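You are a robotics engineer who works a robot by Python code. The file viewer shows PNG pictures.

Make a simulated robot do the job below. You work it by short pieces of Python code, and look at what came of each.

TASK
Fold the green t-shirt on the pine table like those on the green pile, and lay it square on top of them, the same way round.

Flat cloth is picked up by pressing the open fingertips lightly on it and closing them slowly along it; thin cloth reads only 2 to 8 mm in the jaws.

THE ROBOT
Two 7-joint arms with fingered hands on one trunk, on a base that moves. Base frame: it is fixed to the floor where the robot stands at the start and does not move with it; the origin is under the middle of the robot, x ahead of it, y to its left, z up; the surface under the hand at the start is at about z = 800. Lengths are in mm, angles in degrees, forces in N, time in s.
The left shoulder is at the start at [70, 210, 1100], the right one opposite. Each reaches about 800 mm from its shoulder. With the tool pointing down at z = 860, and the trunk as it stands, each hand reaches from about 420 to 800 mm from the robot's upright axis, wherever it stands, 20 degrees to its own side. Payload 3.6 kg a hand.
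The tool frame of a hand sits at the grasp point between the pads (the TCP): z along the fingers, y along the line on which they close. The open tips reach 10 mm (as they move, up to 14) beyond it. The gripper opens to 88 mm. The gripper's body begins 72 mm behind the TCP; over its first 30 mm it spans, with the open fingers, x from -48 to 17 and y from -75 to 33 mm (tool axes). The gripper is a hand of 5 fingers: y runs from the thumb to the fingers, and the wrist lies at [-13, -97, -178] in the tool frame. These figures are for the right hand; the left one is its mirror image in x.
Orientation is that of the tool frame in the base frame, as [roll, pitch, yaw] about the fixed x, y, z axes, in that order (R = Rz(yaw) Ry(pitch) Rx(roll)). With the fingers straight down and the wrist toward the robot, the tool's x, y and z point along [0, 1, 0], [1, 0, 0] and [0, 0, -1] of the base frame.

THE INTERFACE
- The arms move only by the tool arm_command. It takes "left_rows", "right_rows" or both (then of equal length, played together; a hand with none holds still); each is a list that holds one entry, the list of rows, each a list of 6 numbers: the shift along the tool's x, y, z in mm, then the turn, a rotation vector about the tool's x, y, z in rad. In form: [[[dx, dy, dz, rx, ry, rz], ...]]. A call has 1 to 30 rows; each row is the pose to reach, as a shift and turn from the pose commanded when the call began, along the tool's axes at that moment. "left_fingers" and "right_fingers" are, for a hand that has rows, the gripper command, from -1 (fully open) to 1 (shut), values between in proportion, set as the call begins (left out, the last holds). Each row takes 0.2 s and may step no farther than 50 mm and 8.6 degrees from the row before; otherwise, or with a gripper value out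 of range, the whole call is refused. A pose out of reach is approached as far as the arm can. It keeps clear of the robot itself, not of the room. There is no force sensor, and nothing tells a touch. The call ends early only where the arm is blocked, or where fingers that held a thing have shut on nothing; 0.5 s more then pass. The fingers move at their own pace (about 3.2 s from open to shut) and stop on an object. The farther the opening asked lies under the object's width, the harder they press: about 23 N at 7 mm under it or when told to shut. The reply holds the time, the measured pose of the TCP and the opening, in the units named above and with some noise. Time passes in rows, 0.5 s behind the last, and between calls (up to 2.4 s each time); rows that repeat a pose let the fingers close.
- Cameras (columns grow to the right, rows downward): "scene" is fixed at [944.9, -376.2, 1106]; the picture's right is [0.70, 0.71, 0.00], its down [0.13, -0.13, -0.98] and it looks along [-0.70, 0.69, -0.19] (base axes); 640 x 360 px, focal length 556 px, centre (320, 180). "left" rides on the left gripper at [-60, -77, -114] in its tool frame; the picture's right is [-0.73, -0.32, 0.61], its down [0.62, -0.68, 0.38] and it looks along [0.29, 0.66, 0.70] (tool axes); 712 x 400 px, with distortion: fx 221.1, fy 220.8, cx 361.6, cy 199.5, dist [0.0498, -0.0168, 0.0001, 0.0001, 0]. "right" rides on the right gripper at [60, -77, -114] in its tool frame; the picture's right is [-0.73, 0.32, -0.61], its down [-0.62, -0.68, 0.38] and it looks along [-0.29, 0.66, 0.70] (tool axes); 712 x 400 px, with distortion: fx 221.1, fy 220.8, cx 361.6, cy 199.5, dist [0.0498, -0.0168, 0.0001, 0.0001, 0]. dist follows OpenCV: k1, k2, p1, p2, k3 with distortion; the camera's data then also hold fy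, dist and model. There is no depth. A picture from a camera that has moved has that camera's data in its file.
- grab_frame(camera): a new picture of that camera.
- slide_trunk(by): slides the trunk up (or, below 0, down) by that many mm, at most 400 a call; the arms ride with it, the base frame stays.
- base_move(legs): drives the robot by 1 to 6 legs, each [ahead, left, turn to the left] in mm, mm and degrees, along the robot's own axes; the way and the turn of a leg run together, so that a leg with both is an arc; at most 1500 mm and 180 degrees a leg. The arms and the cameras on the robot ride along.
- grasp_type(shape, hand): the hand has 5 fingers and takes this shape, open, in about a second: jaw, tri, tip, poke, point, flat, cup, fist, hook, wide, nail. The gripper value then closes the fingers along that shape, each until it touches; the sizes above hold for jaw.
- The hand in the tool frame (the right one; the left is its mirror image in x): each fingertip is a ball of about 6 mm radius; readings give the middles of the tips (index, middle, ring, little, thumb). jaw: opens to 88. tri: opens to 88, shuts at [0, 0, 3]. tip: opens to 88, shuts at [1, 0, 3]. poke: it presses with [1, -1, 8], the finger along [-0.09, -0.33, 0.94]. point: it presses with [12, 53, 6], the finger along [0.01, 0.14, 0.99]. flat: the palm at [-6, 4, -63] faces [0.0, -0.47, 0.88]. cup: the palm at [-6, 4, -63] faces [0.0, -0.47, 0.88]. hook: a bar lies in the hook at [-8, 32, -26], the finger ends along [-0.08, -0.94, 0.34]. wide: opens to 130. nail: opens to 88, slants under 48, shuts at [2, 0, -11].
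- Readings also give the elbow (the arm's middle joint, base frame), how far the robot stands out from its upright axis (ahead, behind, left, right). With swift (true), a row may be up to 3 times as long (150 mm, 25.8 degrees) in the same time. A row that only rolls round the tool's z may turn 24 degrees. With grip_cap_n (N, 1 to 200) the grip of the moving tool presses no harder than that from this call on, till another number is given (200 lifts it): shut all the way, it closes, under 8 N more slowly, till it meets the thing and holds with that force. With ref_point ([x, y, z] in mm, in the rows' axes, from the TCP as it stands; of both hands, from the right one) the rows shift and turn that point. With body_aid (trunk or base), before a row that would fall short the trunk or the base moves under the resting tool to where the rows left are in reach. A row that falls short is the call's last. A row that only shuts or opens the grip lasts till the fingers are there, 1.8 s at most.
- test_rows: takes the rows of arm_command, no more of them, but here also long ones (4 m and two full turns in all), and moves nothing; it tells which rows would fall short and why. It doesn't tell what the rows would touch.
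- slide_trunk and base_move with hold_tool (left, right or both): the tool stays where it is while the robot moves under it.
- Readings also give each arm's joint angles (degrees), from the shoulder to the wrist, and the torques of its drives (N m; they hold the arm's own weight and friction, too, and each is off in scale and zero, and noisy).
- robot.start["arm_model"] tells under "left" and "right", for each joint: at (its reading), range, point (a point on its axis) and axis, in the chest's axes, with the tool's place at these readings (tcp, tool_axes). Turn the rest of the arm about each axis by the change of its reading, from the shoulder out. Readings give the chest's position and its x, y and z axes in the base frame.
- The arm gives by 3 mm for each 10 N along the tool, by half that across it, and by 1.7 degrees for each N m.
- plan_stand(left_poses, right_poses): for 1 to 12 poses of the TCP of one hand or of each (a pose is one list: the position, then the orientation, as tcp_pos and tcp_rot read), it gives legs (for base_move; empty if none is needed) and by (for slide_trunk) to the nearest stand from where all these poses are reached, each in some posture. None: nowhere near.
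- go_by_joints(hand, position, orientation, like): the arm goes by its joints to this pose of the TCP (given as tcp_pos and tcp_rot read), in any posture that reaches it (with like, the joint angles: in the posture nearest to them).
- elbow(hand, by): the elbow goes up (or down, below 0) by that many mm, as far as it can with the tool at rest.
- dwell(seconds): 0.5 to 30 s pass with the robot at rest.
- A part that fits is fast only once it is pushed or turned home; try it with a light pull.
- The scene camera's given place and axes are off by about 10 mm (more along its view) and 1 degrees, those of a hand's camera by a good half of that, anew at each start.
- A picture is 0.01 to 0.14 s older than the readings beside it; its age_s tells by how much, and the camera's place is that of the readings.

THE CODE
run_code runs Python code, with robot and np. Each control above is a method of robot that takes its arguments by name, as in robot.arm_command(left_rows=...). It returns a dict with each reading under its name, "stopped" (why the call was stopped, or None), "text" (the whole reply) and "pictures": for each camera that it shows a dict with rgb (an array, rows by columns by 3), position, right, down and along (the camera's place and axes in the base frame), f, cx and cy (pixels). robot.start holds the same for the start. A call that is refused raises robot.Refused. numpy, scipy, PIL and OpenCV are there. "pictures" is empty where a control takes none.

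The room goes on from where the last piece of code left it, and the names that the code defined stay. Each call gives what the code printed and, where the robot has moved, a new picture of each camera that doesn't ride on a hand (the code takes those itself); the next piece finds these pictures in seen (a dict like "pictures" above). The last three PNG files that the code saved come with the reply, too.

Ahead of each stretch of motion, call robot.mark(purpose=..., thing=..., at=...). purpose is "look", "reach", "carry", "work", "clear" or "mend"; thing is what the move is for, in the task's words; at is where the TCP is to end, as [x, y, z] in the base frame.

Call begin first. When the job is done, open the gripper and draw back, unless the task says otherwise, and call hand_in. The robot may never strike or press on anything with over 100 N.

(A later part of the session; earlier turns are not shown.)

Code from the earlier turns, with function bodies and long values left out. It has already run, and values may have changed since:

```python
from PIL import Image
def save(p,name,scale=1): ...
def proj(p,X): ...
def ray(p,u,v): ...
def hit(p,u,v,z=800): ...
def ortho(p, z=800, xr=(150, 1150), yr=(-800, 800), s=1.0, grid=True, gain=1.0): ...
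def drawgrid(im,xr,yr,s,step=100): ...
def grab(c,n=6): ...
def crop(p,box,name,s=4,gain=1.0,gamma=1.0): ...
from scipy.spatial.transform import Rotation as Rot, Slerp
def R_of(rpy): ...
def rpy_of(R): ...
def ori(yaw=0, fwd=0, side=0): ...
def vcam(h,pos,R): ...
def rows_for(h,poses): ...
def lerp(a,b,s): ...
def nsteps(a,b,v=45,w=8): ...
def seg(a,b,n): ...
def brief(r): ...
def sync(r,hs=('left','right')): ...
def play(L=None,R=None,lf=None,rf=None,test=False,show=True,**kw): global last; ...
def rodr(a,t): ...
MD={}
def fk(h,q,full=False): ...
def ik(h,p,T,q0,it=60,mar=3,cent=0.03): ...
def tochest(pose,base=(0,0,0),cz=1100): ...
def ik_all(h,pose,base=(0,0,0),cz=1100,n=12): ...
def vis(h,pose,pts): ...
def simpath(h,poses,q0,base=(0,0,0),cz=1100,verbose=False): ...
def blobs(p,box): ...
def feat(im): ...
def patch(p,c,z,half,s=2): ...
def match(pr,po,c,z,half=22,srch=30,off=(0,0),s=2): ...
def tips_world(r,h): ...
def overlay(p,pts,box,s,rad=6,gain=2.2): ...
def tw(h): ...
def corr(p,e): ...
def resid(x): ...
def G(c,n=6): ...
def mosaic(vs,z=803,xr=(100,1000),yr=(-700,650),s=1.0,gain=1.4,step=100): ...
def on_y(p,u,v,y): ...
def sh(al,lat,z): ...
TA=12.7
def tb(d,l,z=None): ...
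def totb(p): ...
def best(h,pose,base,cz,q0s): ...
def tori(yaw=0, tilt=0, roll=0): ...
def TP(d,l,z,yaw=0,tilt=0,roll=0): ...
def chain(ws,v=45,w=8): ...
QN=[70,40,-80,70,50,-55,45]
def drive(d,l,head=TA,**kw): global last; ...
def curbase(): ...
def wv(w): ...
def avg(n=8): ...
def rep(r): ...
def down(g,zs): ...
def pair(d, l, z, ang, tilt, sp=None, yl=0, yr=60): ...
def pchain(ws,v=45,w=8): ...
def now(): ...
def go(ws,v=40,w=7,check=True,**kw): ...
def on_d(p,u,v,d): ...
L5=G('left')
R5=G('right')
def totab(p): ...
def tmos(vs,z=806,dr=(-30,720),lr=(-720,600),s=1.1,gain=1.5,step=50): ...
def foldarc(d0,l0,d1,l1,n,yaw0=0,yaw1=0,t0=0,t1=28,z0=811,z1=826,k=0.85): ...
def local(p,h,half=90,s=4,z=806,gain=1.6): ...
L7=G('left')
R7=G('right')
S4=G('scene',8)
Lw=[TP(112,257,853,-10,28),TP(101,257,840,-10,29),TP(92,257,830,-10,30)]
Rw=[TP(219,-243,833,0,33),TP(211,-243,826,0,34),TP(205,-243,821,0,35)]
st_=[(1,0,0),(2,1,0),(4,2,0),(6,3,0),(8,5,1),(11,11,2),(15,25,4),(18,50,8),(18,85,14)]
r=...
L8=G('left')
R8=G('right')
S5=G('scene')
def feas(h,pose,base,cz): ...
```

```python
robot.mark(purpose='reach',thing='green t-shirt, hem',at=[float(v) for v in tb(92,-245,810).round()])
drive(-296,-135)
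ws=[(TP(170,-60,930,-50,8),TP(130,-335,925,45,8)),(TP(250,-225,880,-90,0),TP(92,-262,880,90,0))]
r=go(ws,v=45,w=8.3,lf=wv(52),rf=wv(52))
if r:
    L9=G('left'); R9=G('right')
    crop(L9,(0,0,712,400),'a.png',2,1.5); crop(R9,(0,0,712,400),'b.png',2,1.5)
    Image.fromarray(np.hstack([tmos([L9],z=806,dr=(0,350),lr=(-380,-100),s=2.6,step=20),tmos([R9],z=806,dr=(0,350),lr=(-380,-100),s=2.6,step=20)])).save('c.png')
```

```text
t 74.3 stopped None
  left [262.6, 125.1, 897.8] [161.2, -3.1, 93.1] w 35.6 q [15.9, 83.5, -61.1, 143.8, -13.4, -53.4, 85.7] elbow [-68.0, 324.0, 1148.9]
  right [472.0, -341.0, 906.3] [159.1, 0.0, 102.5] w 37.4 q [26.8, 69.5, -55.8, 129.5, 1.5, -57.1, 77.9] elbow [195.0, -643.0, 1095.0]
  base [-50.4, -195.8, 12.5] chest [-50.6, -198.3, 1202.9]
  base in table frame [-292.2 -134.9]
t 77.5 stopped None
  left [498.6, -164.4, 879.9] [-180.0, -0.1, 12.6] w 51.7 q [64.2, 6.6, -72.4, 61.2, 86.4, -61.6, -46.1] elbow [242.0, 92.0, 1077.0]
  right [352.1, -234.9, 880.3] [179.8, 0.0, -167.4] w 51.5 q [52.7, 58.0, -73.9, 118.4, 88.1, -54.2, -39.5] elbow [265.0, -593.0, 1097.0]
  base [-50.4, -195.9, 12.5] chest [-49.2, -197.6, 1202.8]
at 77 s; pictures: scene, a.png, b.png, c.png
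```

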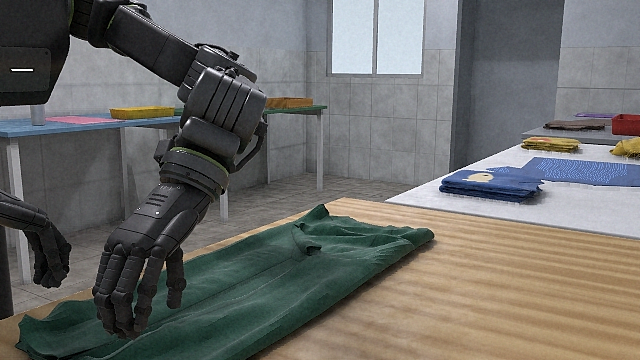

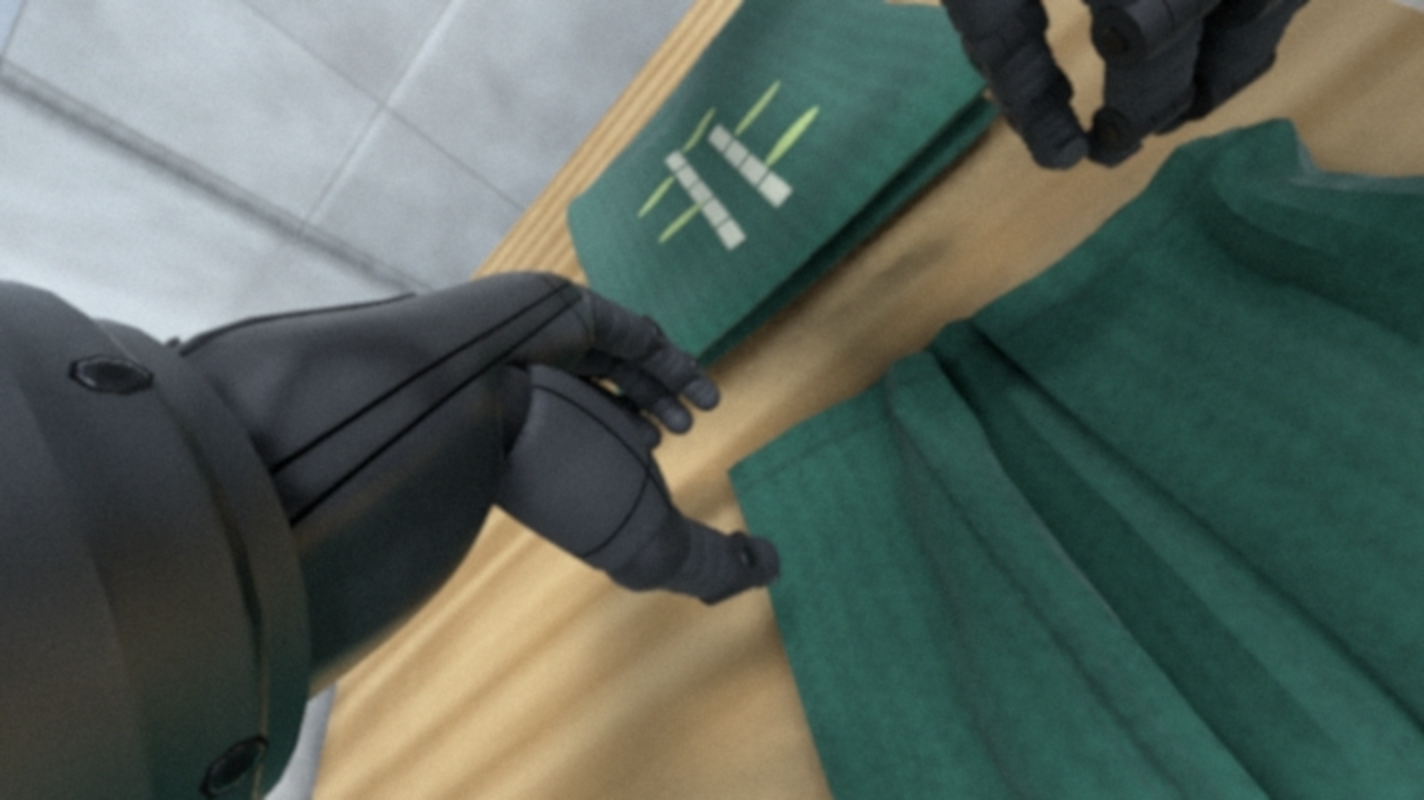

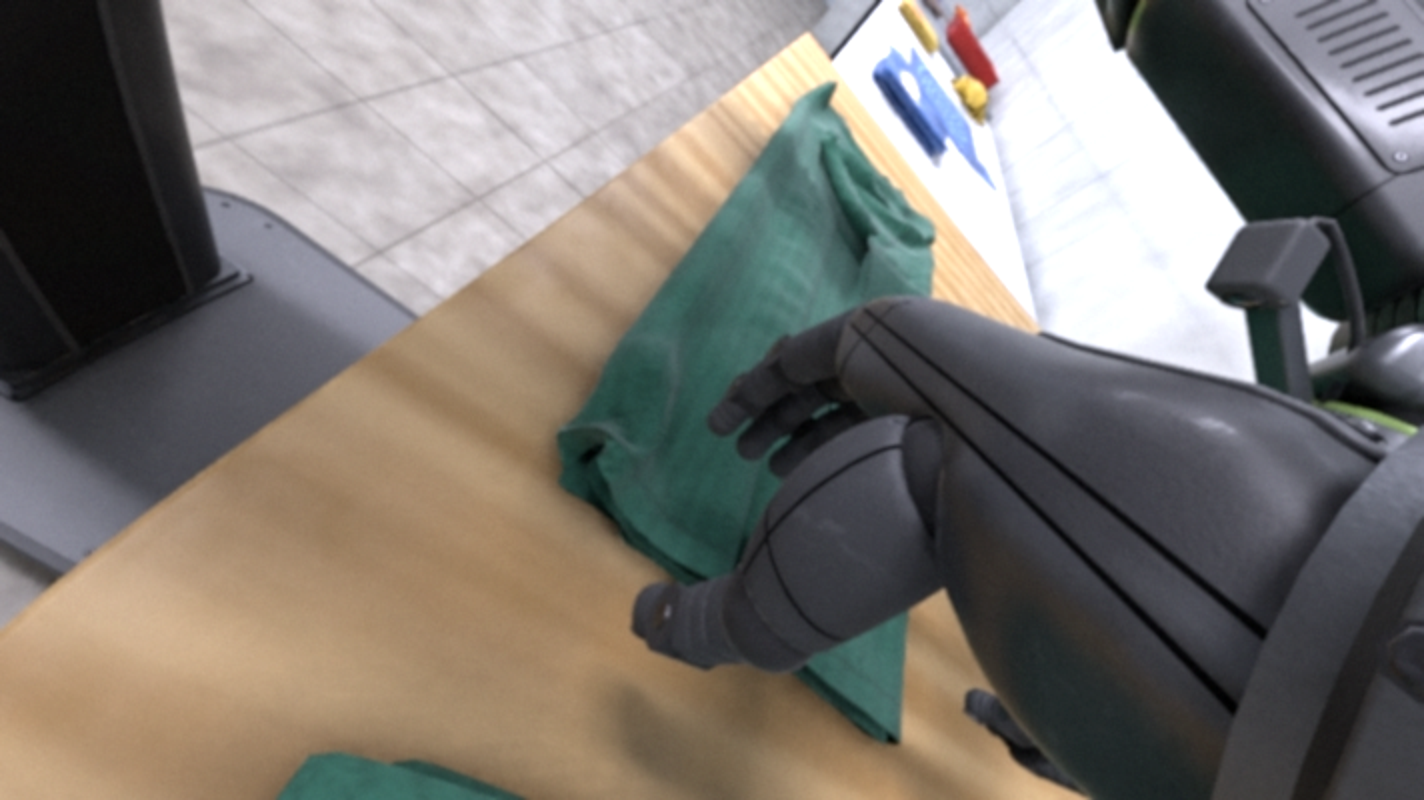

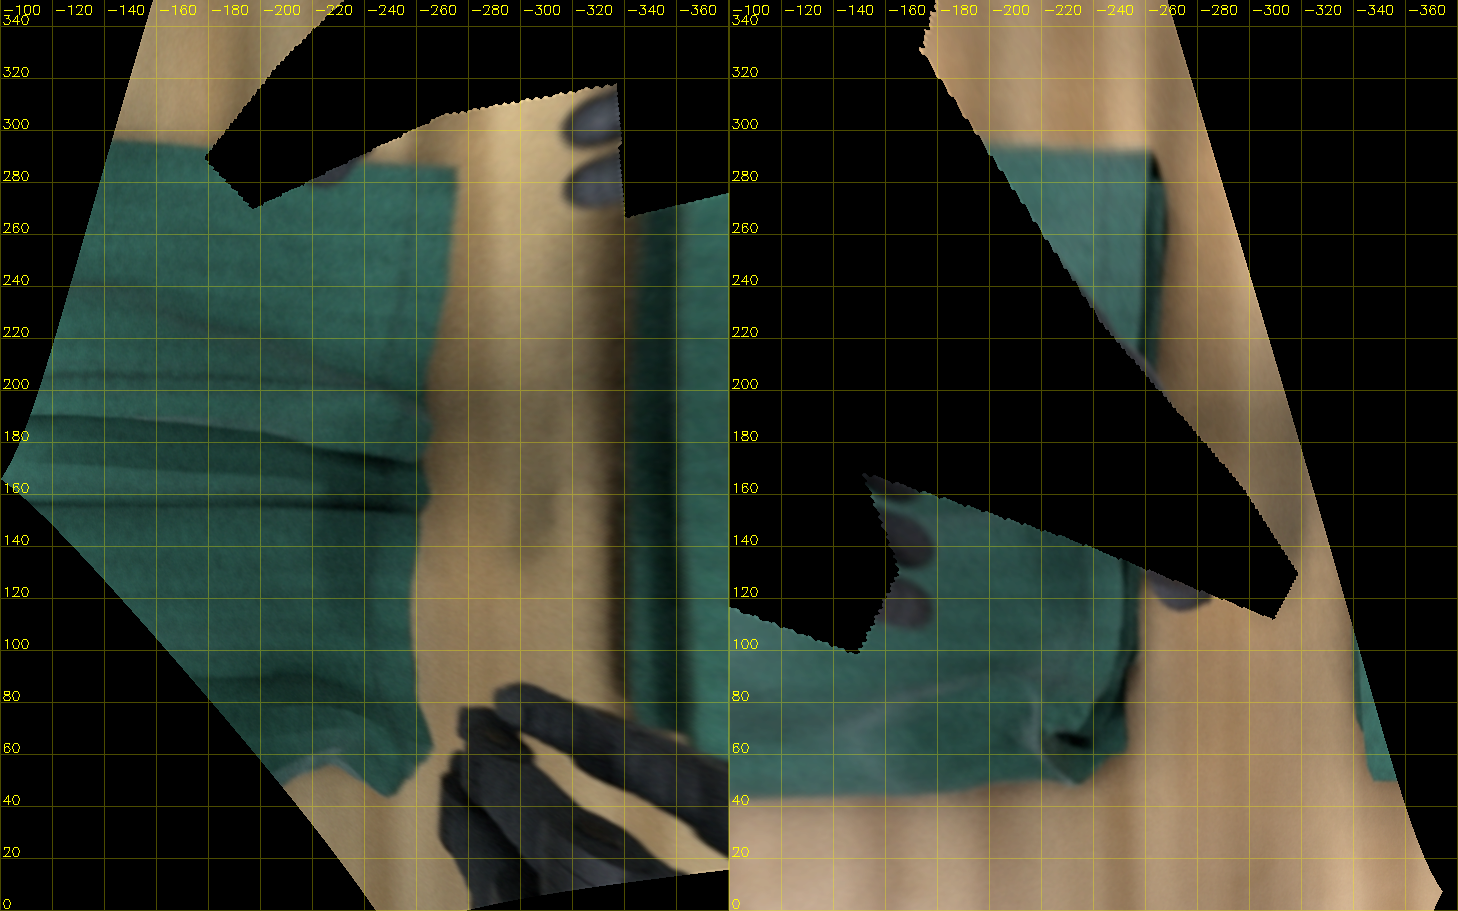

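```python
dR,lR,dL,lL=94,-244,244,-256
r=play(L=[TP(246,-244,852,-90),TP(dL,-254,830,-90),TP(dL,lL,817,-90),TP(dL,lL,811,-90),TP(dL,lL,808,-90)],R=[TP(93,-251,852,90,0,1),TP(dR,-245,830,90,0,2),TP(dR,lR,817,90,0,2.5),TP(dR,lR,811,90,0,2.5),TP(dR,lR,808.5,90,0,2.5)],show=False); rep(r)
La=G('left'); Ra=G('right')
sh_=[0,0,0,1,2,3,4,5,6,7,8,8,8,8,8,8]
r=play(L=[TP(dL,lL+s,808,-90) for s in sh_],R=[TP(dR,lR+s,808.5,90,0,2.5) for s in sh_],lf=1.0,rf=1.0,show=False); rep(r); print(r['time'])
Lb=G('left'); Rb=G('right')
def two(a,b,name,gain=1.7):
    A=np.clip(a['rgb'][60:400,200:560]*gain,0,255).astype(np.uint8); B=np.clip(b['rgb'][60:400,140:500]*gain,0,255).astype(np.uint8)
    im=Image.fromarray(np.hstack([A,B])); im.resize((int(im.width*2.2),int(im.height*2.2)),Image.BICUBIC).save(name)
two(La,Ra,'a.png'); two(Lb,Rb,'b.png')
```

```text
left err [ 0.2 -0.8  3.6] pos [499.5, -196.9, 811.6] w 52.0 tq [10.61, -0.96, 1.15, -0.46, -0.24, 0.09, -0.09]
    tips [[-5.1, 31.9, 3.6], [10.0, 31.7, 4.1], [23.6, 32.3, 0.3], [36.2, 33.6, -10.0], [-0.3, -33.8, 2.2]]
right err [-0.5  0.4  2.8] pos [349.8, -217.0, 811.3] w 52.0 tq [6.42, 4.13, 2.72, 1.53, -0.19, -0.15, -0.08]
    tips [[5.7, 30.4, 3.9], [-9.2, 32.7, 3.7], [-23.1, 32.3, -0.5], [-35.7, 32.1, -8.9], [0.6, -33.8, 2.0]]
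left err [ 0.9 -2.   3.8] pos [498.5, -190.3, 811.8] w 0.0 tq [11.29, 0.38, 1.93, -0.27, -0.48, -0.11, -0.11]
    tips [[-5.1, -1.9, 1.9], [8.9, -3.3, 3.0], [22.7, -1.9, -0.2], [35.3, 0.2, -9.7], [0.2, -14.6, 2.2]]
right err [ 0.  -0.4  4.3] pos [348.6, -210.0, 812.8] w 0.0 tq [5.19, 2.74, 1.26, 1.74, -0.01, -0.36, -0.01]
    tips [[3.1, 9.0, 4.4], [-6.8, 6.9, 4.4], [-22.9, -0.4, 1.0], [-37.0, 30.8, -10.2], [-0.2, -2.1, 3.7]]
85.1
at 85 s; pictures: scene, a.png, b.png
```

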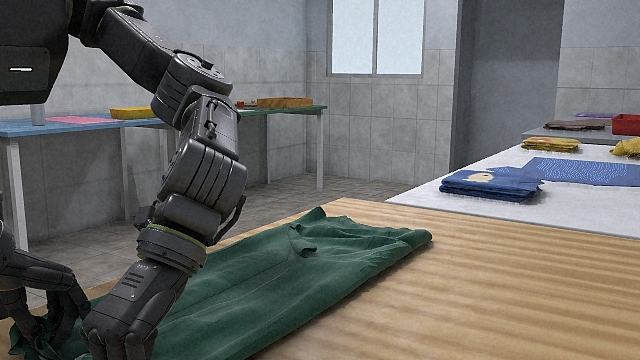

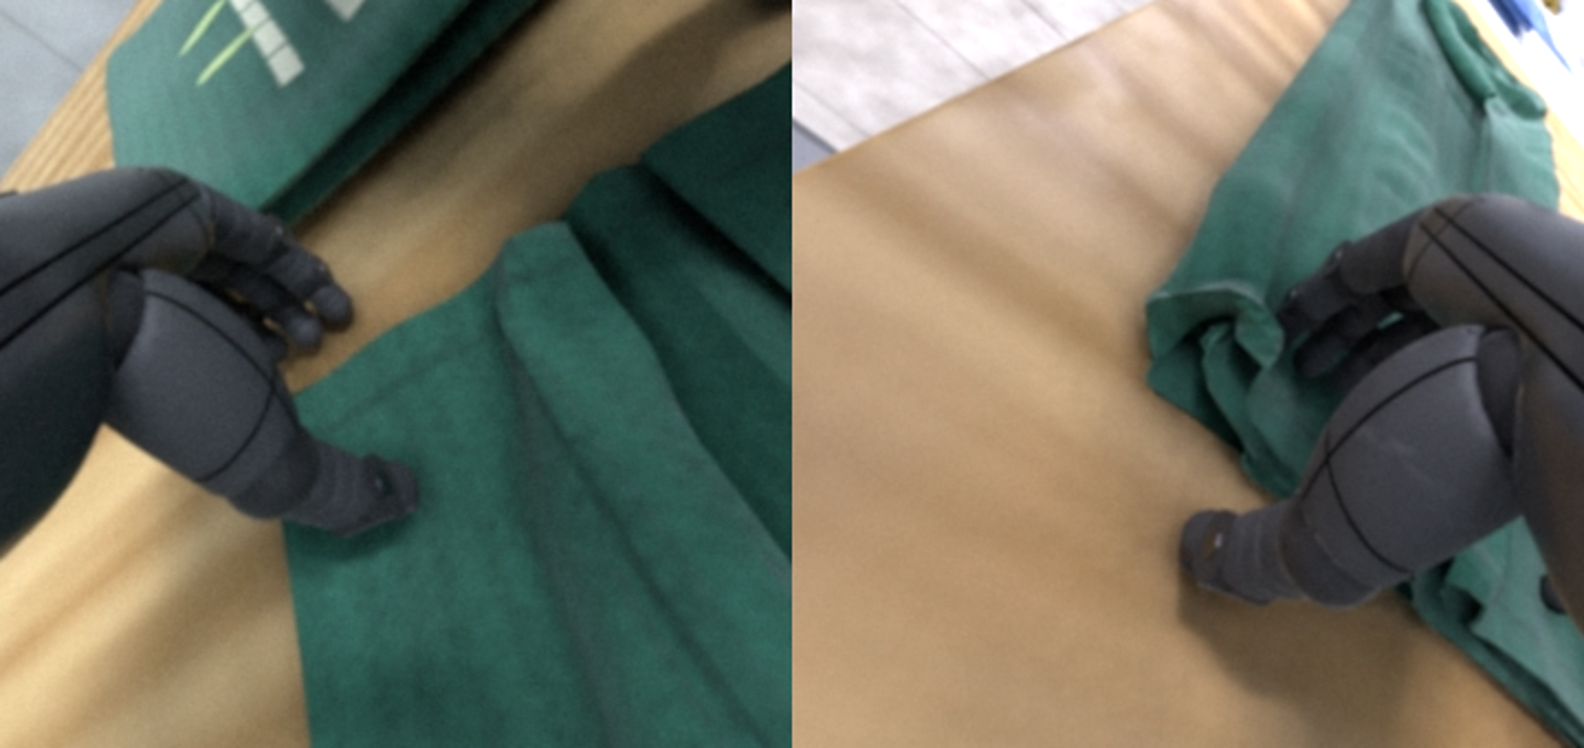

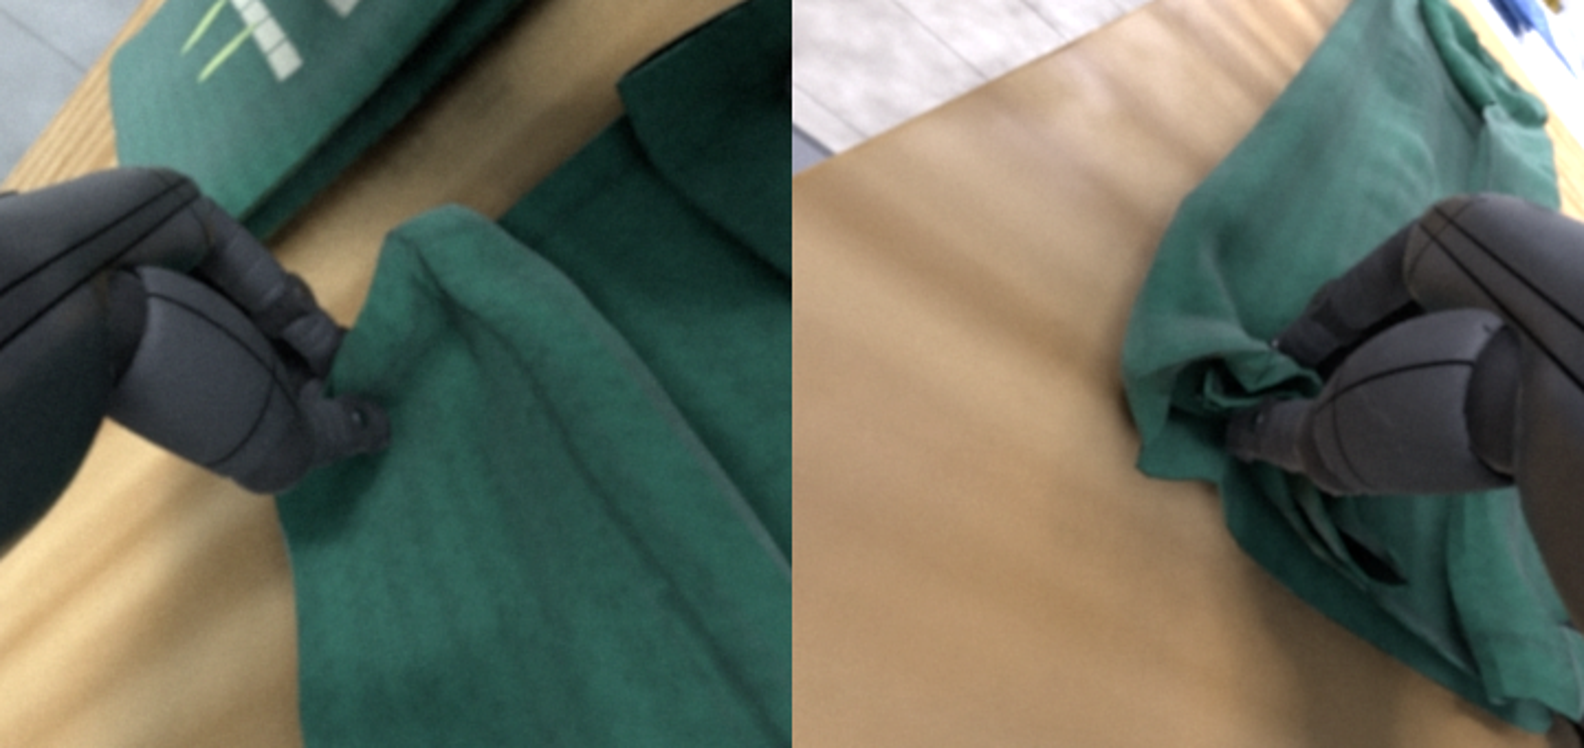

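```python
robot.mark(purpose='work',thing='green t-shirt: fold the hem up to the shoulders',at=[float(v) for v in tb(94,375,840).round()])
lL0,lR0=lL+8,lR+8
def hem(x,z,ro=0,dl=0,dr=0): return (TP(dL+dl,lL0+x,z,-90,0,ro),TP(dR+dr,lR0+x,z,90,0,ro))
ws=[hem(1,816,0),hem(5,830,0),hem(13,848,-1),hem(24,868,-2)]
r=play(L=[w[0] for w in ws],R=[w[1] for w in ws],show=False); rep(r)
Lb=G('left'); Rb=G('right')
crop(Lb,(0,0,712,400),'a.png',2,1.9); crop(Rb,(0,0,712,400),'b.png',2,1.9)
```

```text
left err [ 0.1 -0.   0.5] pos [492.4, -164.9, 868.5] w 0.0 tq [15.14, -1.75, 5.18, 1.65, 0.33, 0.4, 0.02]
    tips [[-5.1, -1.9, 1.9], [8.9, -3.3, 3.0], [22.7, -1.9, -0.2], [35.3, 0.2, -9.7], [0.2, -14.6, 2.2]]
right err [-0.5  0.9 -0.4] pos [342.8, -185.2, 867.6] w 0.0 tq [9.01, 1.9, 4.83, 2.49, 0.09, 0.25, -0.01]
    tips [[3.1, 9.0, 4.4], [-6.8, 6.9, 4.4], [-22.9, -0.4, 1.0], [-37.0, 30.8, -10.2], [-0.2, -2.1, 3.7]]
at 87 s; pictures: scene, a.png, b.png
```

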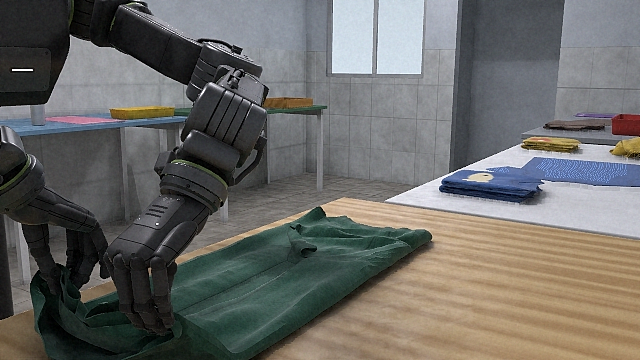

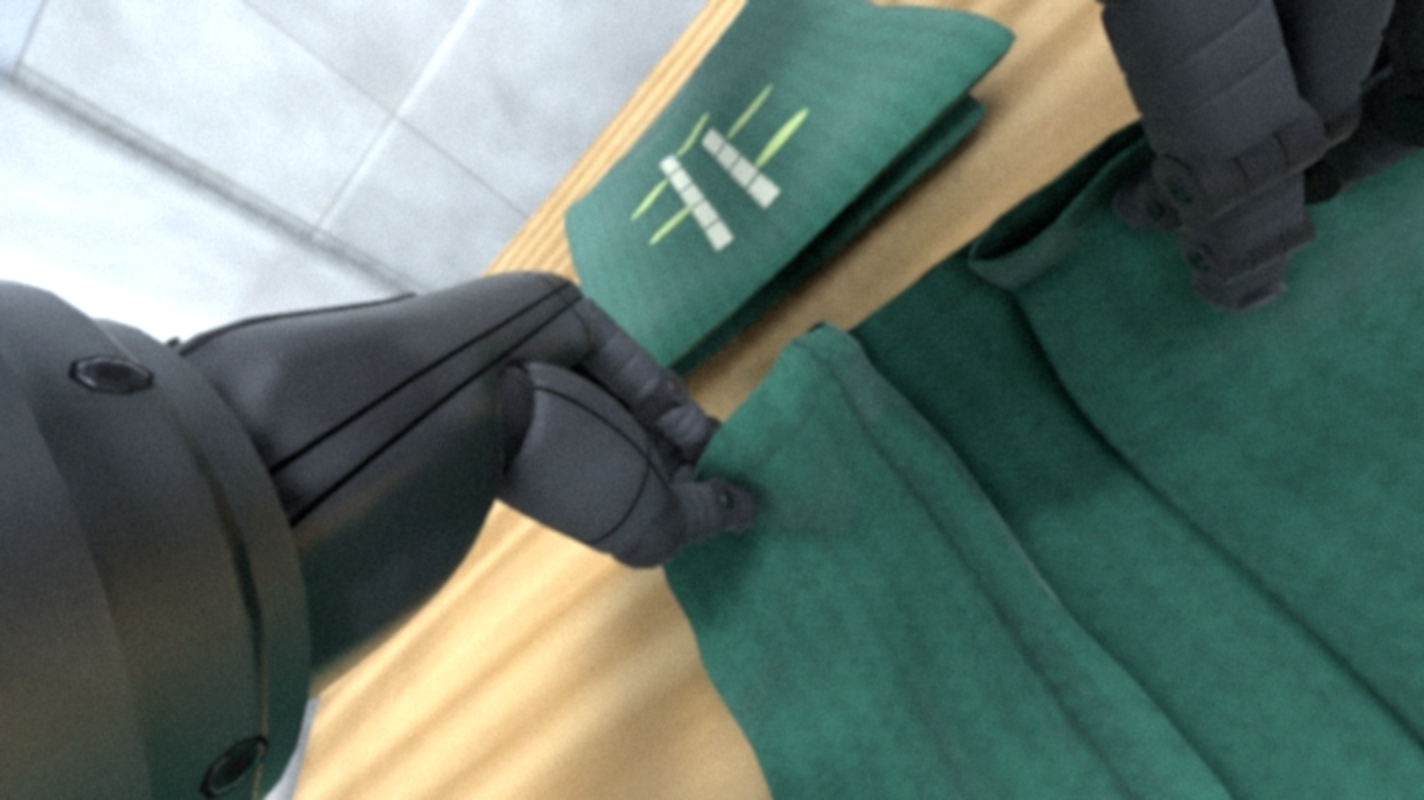

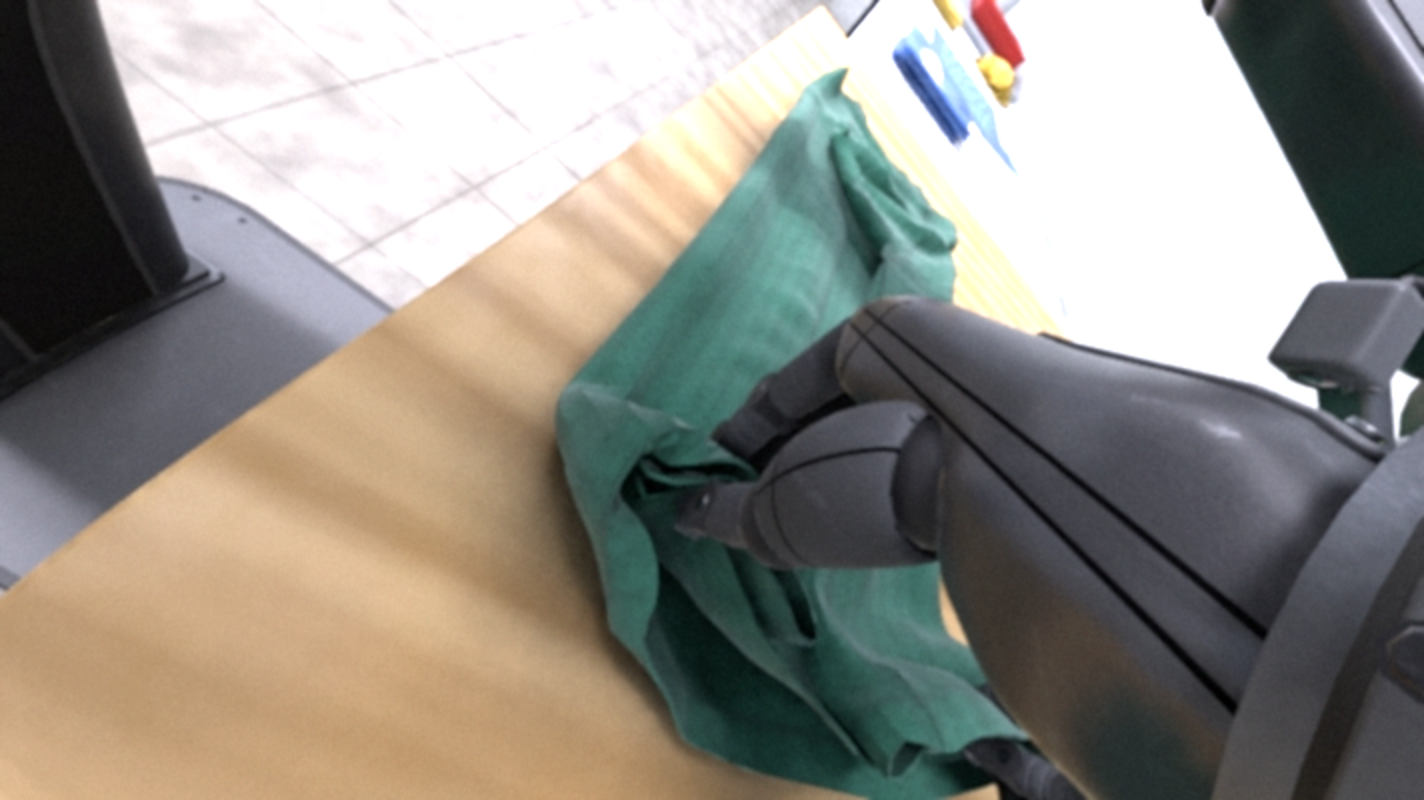

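```python
S6=G('scene',10)
crop(S6,(0,220,280,360),'a.png',5.4,2.6,0.85)
crop(Rb,(250,170,560,400),'b.png',4.5,2.0,0.9)
```

```text
at 87 s; pictures: a.png, b.png
```

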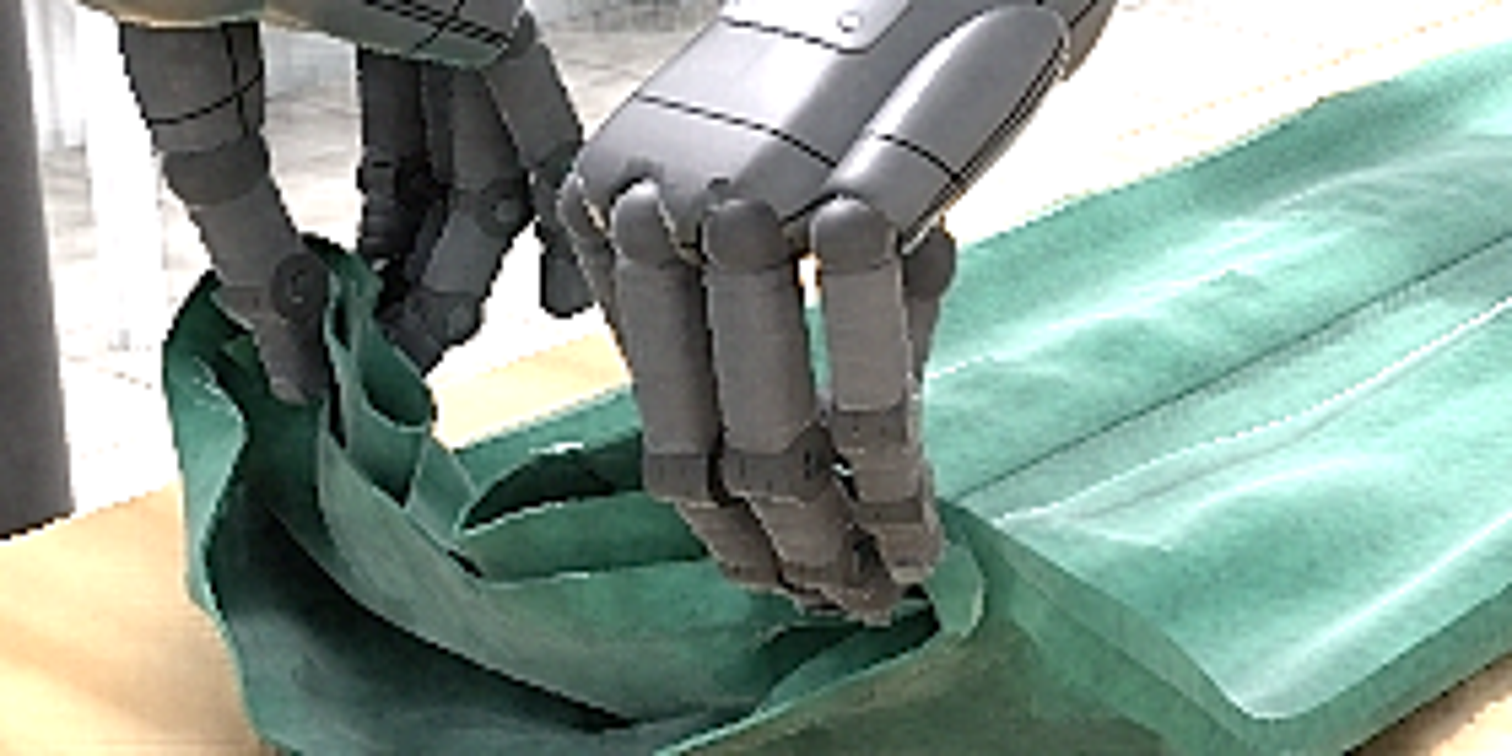

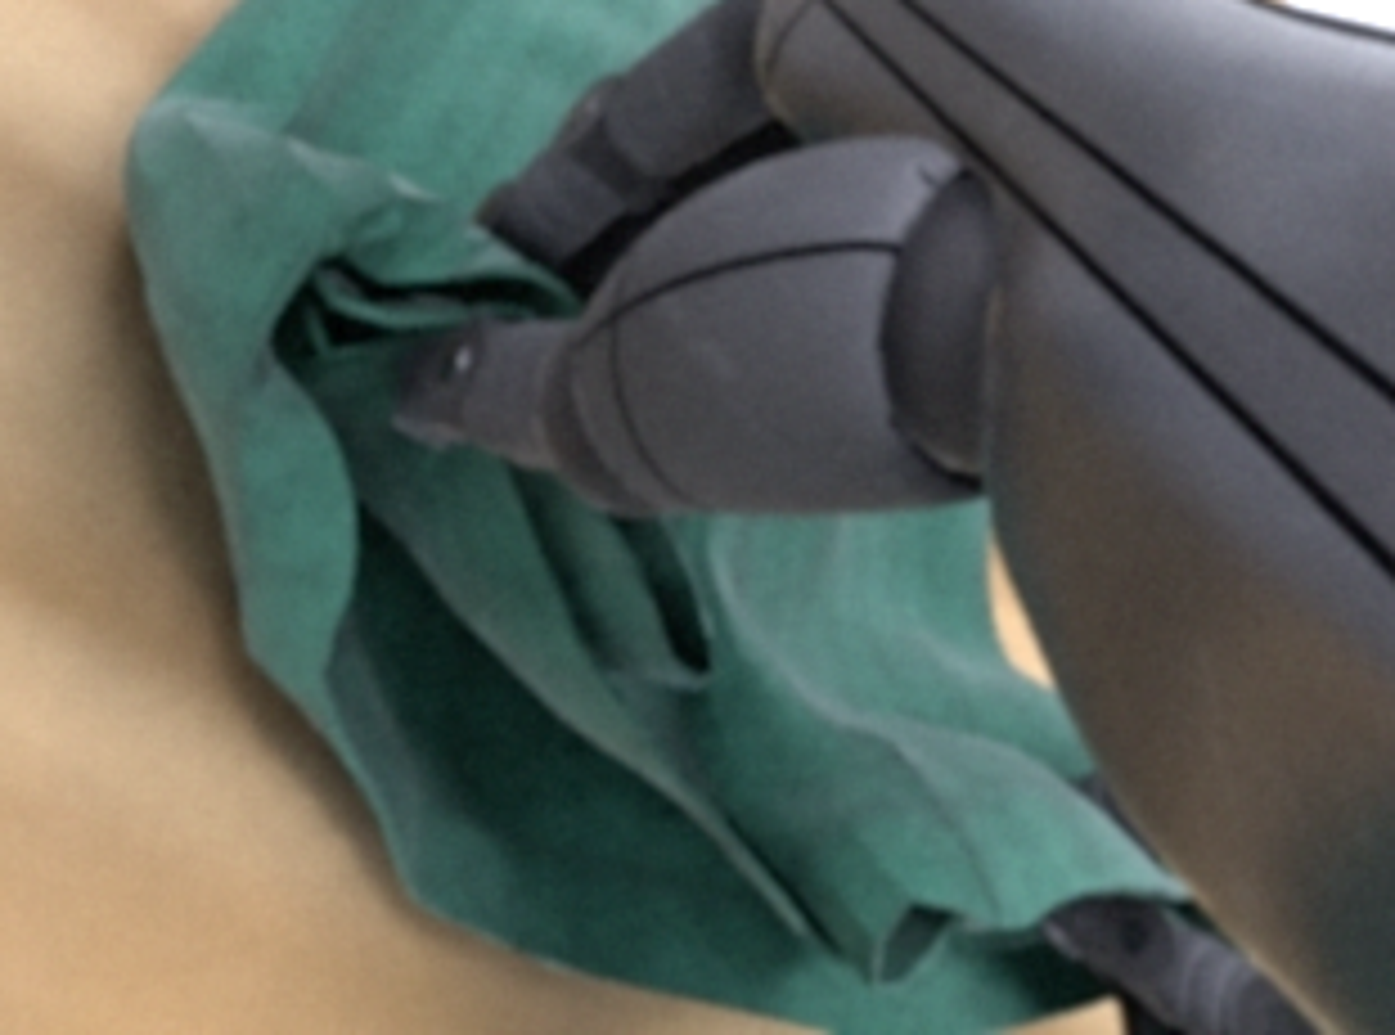

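```python
robot.mark(purpose='mend',thing='green t-shirt: lay the hem back to grip all layers',at=[float(v) for v in tb(90,-244,816).round()])
ws=[hem(12,850,-1,8,-2),hem(2,834,0,14,-3),hem(-6,822,0,18,-4),hem(-10,816,0,18,-4)]
r=play(L=[w[0] for w in ws],R=[w[1] for w in ws],show=False)
ws=[hem(-10,z,0,18,-4) for z in (816,817,818,819,822,832,852)]+[(TP(270,-250,875,-83),TP(84,-245,875,83)),(TP(274,-247,888,-75),TP(78,-245,888,75))]
r=play(L=[w[0] for w in ws],R=[w[1] for w in ws],lf=wv(50),rf=wv(50))
L9=G('left'); R9=G('right')
crop(L9,(0,0,712,400),'a.png',2,1.7); crop(R9,(0,0,712,400),'b.png',2,1.7)
Image.fromarray(np.hstack([tmos([L9],z=810,dr=(0,350),lr=(-380,-100),s=2.6,step=20),tmos([R9],z=810,dr=(0,350),lr=(-380,-100),s=2.6,step=20)])).save('c.png')
```

```text
t 91.9 stopped None
  left [527.4, -180.8, 887.9] [-179.8, 0.1, 27.6] w 49.0 q [73.4, 4.4, -88.1, 58.4, 91.8, -47.9, -27.6] elbow [259.0, 83.0, 1116.0]
  right [334.4, -220.8, 888.2] [179.8, 0.0, 177.5] w 49.0 q [50.0, 59.1, -73.3, 127.6, 69.8, -50.8, -11.2] elbow [258.0, -598.0, 1093.0]
  base [-50.4, -195.9, 12.5] chest [-48.9, -197.9, 1202.9]
at 92 s; pictures: scene, a.png, b.png, c.png
```

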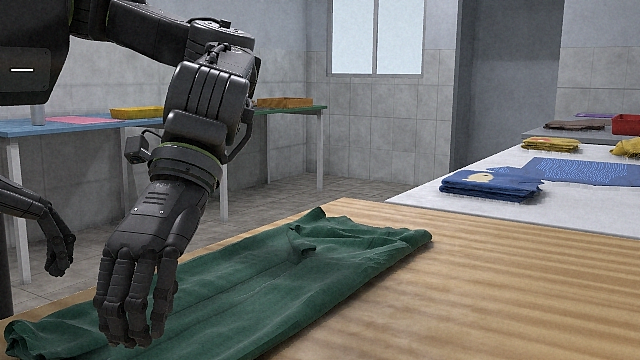

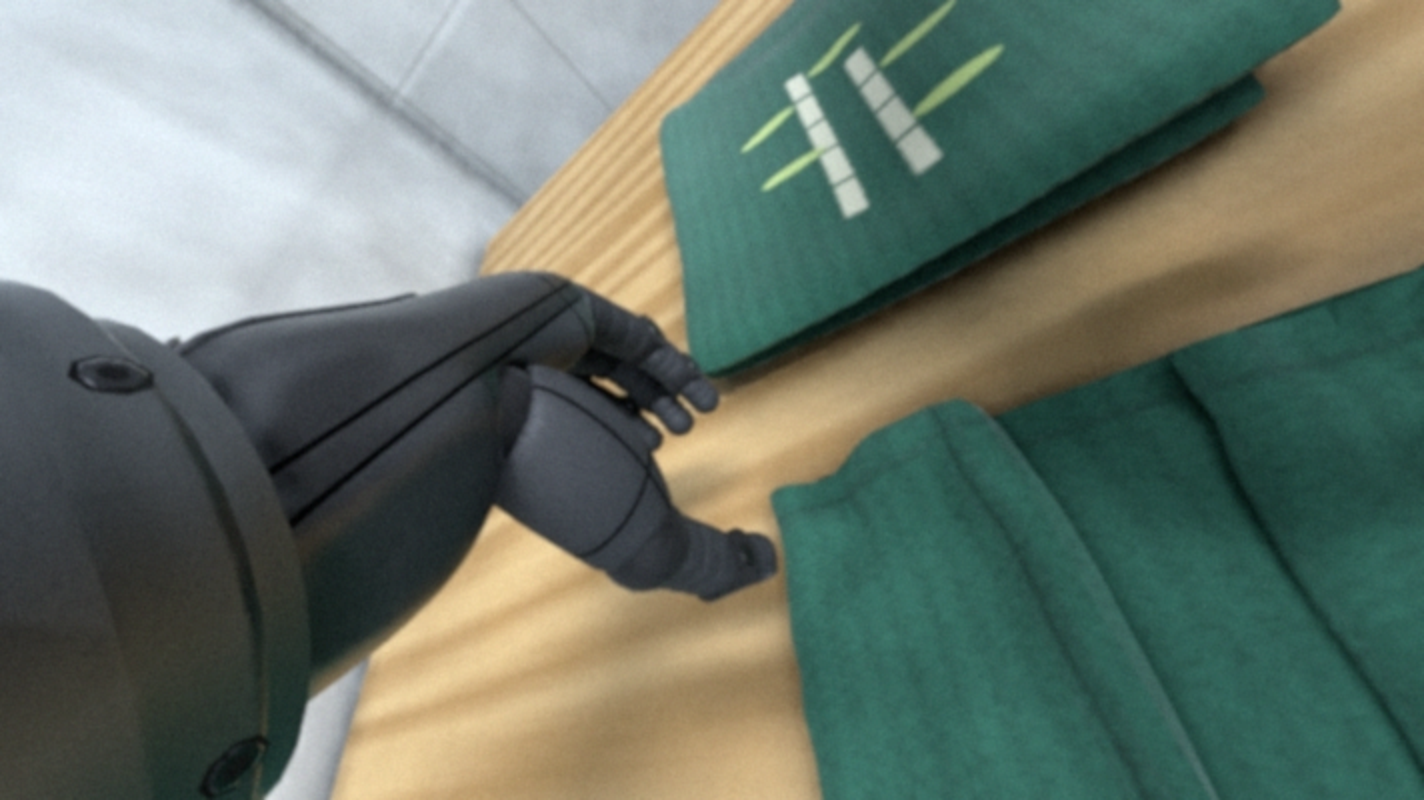

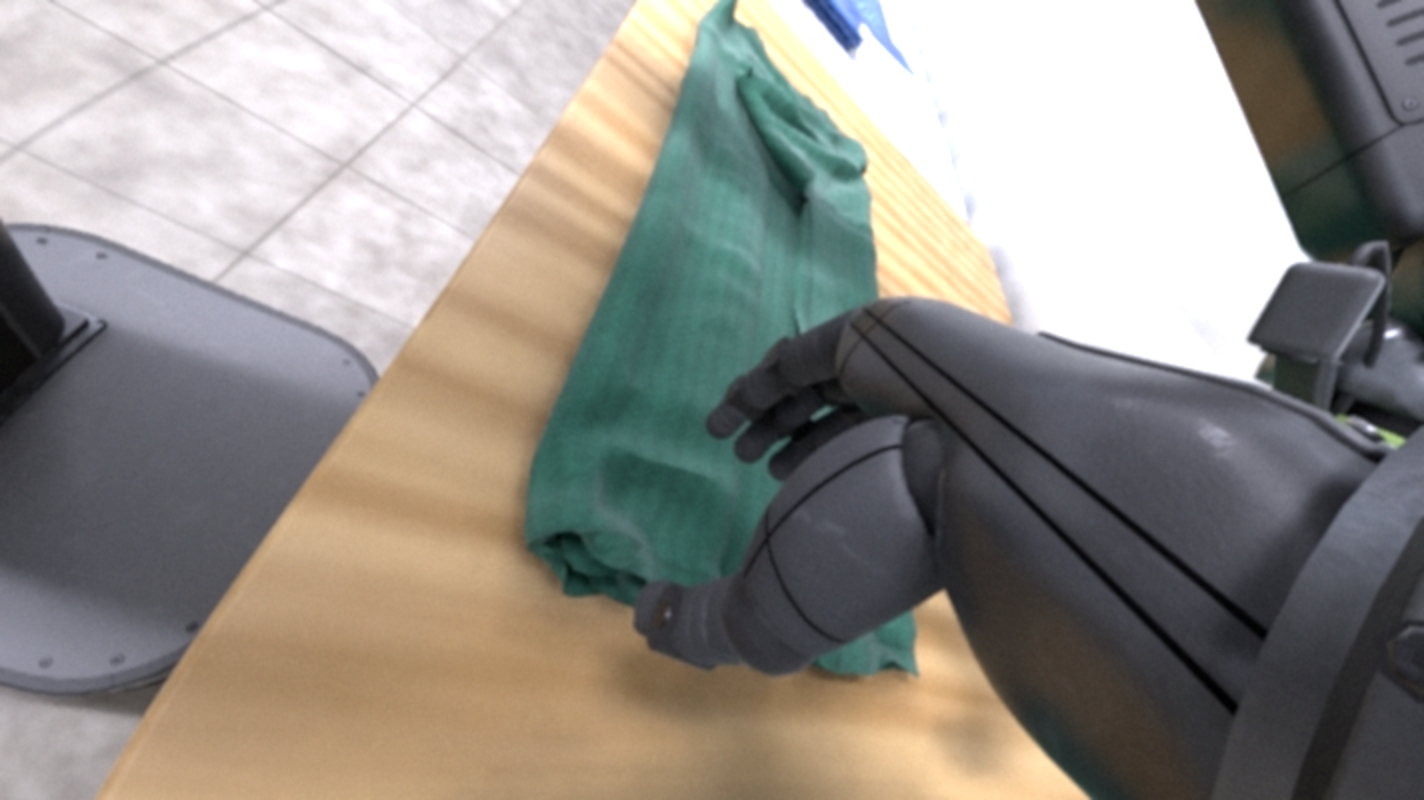

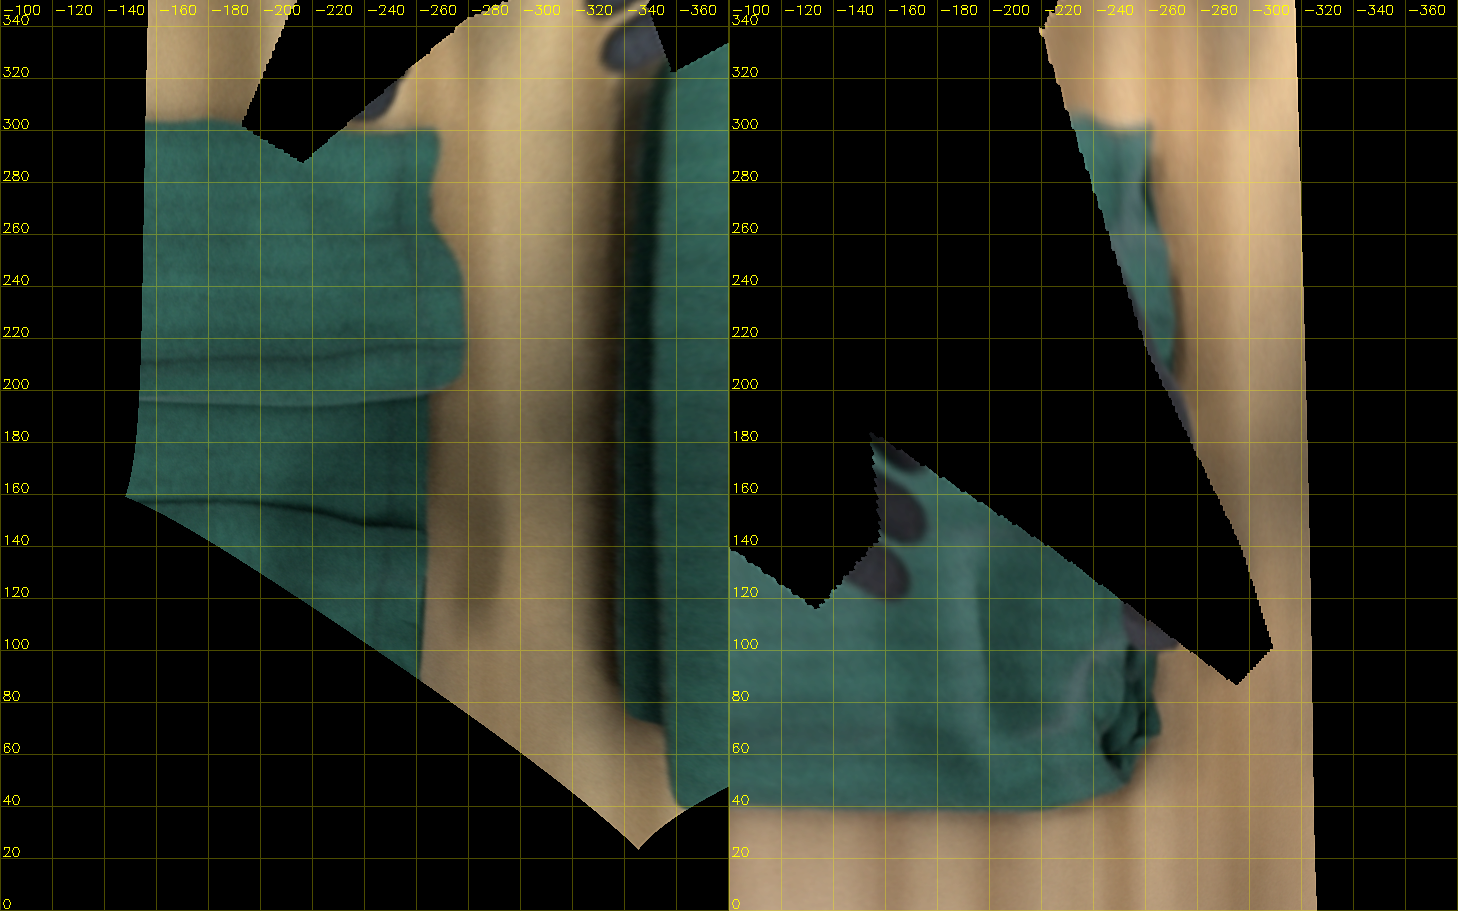

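```python
robot.mark(purpose='reach',thing='green t-shirt, hem corners',at=[float(v) for v in tb(50,-228,810).round()])
dR,lR,dL,lL=50,-228,290,-236
def yl(d,l,z,yaw,tl):  # tilt about the hand's own finger-row axis (+: thumb lower)
    return (tb(d,l,z),tori(yaw)*Rot.from_euler('x',-tl,degrees=True))
chk=yl(0,0,0,25,3)[1].apply([[0,-30,0],[0,30,0]]); print('thumb z, finger z',chk[:,2])
if chk[0,2]>0:
    def yl(d,l,z,yaw,tl): return (tb(d,l,z),tori(yaw)*Rot.from_euler('x',tl,degrees=True))
    print(yl(0,0,0,25,3)[1].apply([[0,-30,0],[0,30,0]])[:,2])
r=go([(yl(dL-2,lL,852,-33,-1),yl(dR+2,lR,852,33,2)),(yl(dL,lL,832,-25,-1.5),yl(dR,lR,832,25,3.5))],v=40,w=8.2,lf=wv(54),rf=wv(54))
if r:
    L7=G('left'); R7=G('right')
    Image.fromarray(np.hstack([local(L7,'left',z=810),local(R7,'right',z=810)])).save('a.png'); two(L7,R7,'b.png')
```

```text
thumb z, finger z [-1.57007869  1.57007869]
t 94.1 stopped None
  left [540.1, -166.0, 831.6] [-178.7, 0.0, 77.8] w 52.0 q [71.2, 1.8, -98.4, 63.3, 46.8, -49.0, 54.7] elbow [256.0, 68.0, 1100.0]
  right [303.2, -210.5, 831.5] [176.6, 0.0, 127.7] w 52.7 q [23.6, 49.9, -70.2, 136.6, 4.8, -69.8, 56.9] elbow [204.0, -578.0, 1007.0]
  base [-50.4, -195.9, 12.5] chest [-49.3, -197.8, 1203.2]
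at 94 s; pictures: scene, a.png, b.png
```

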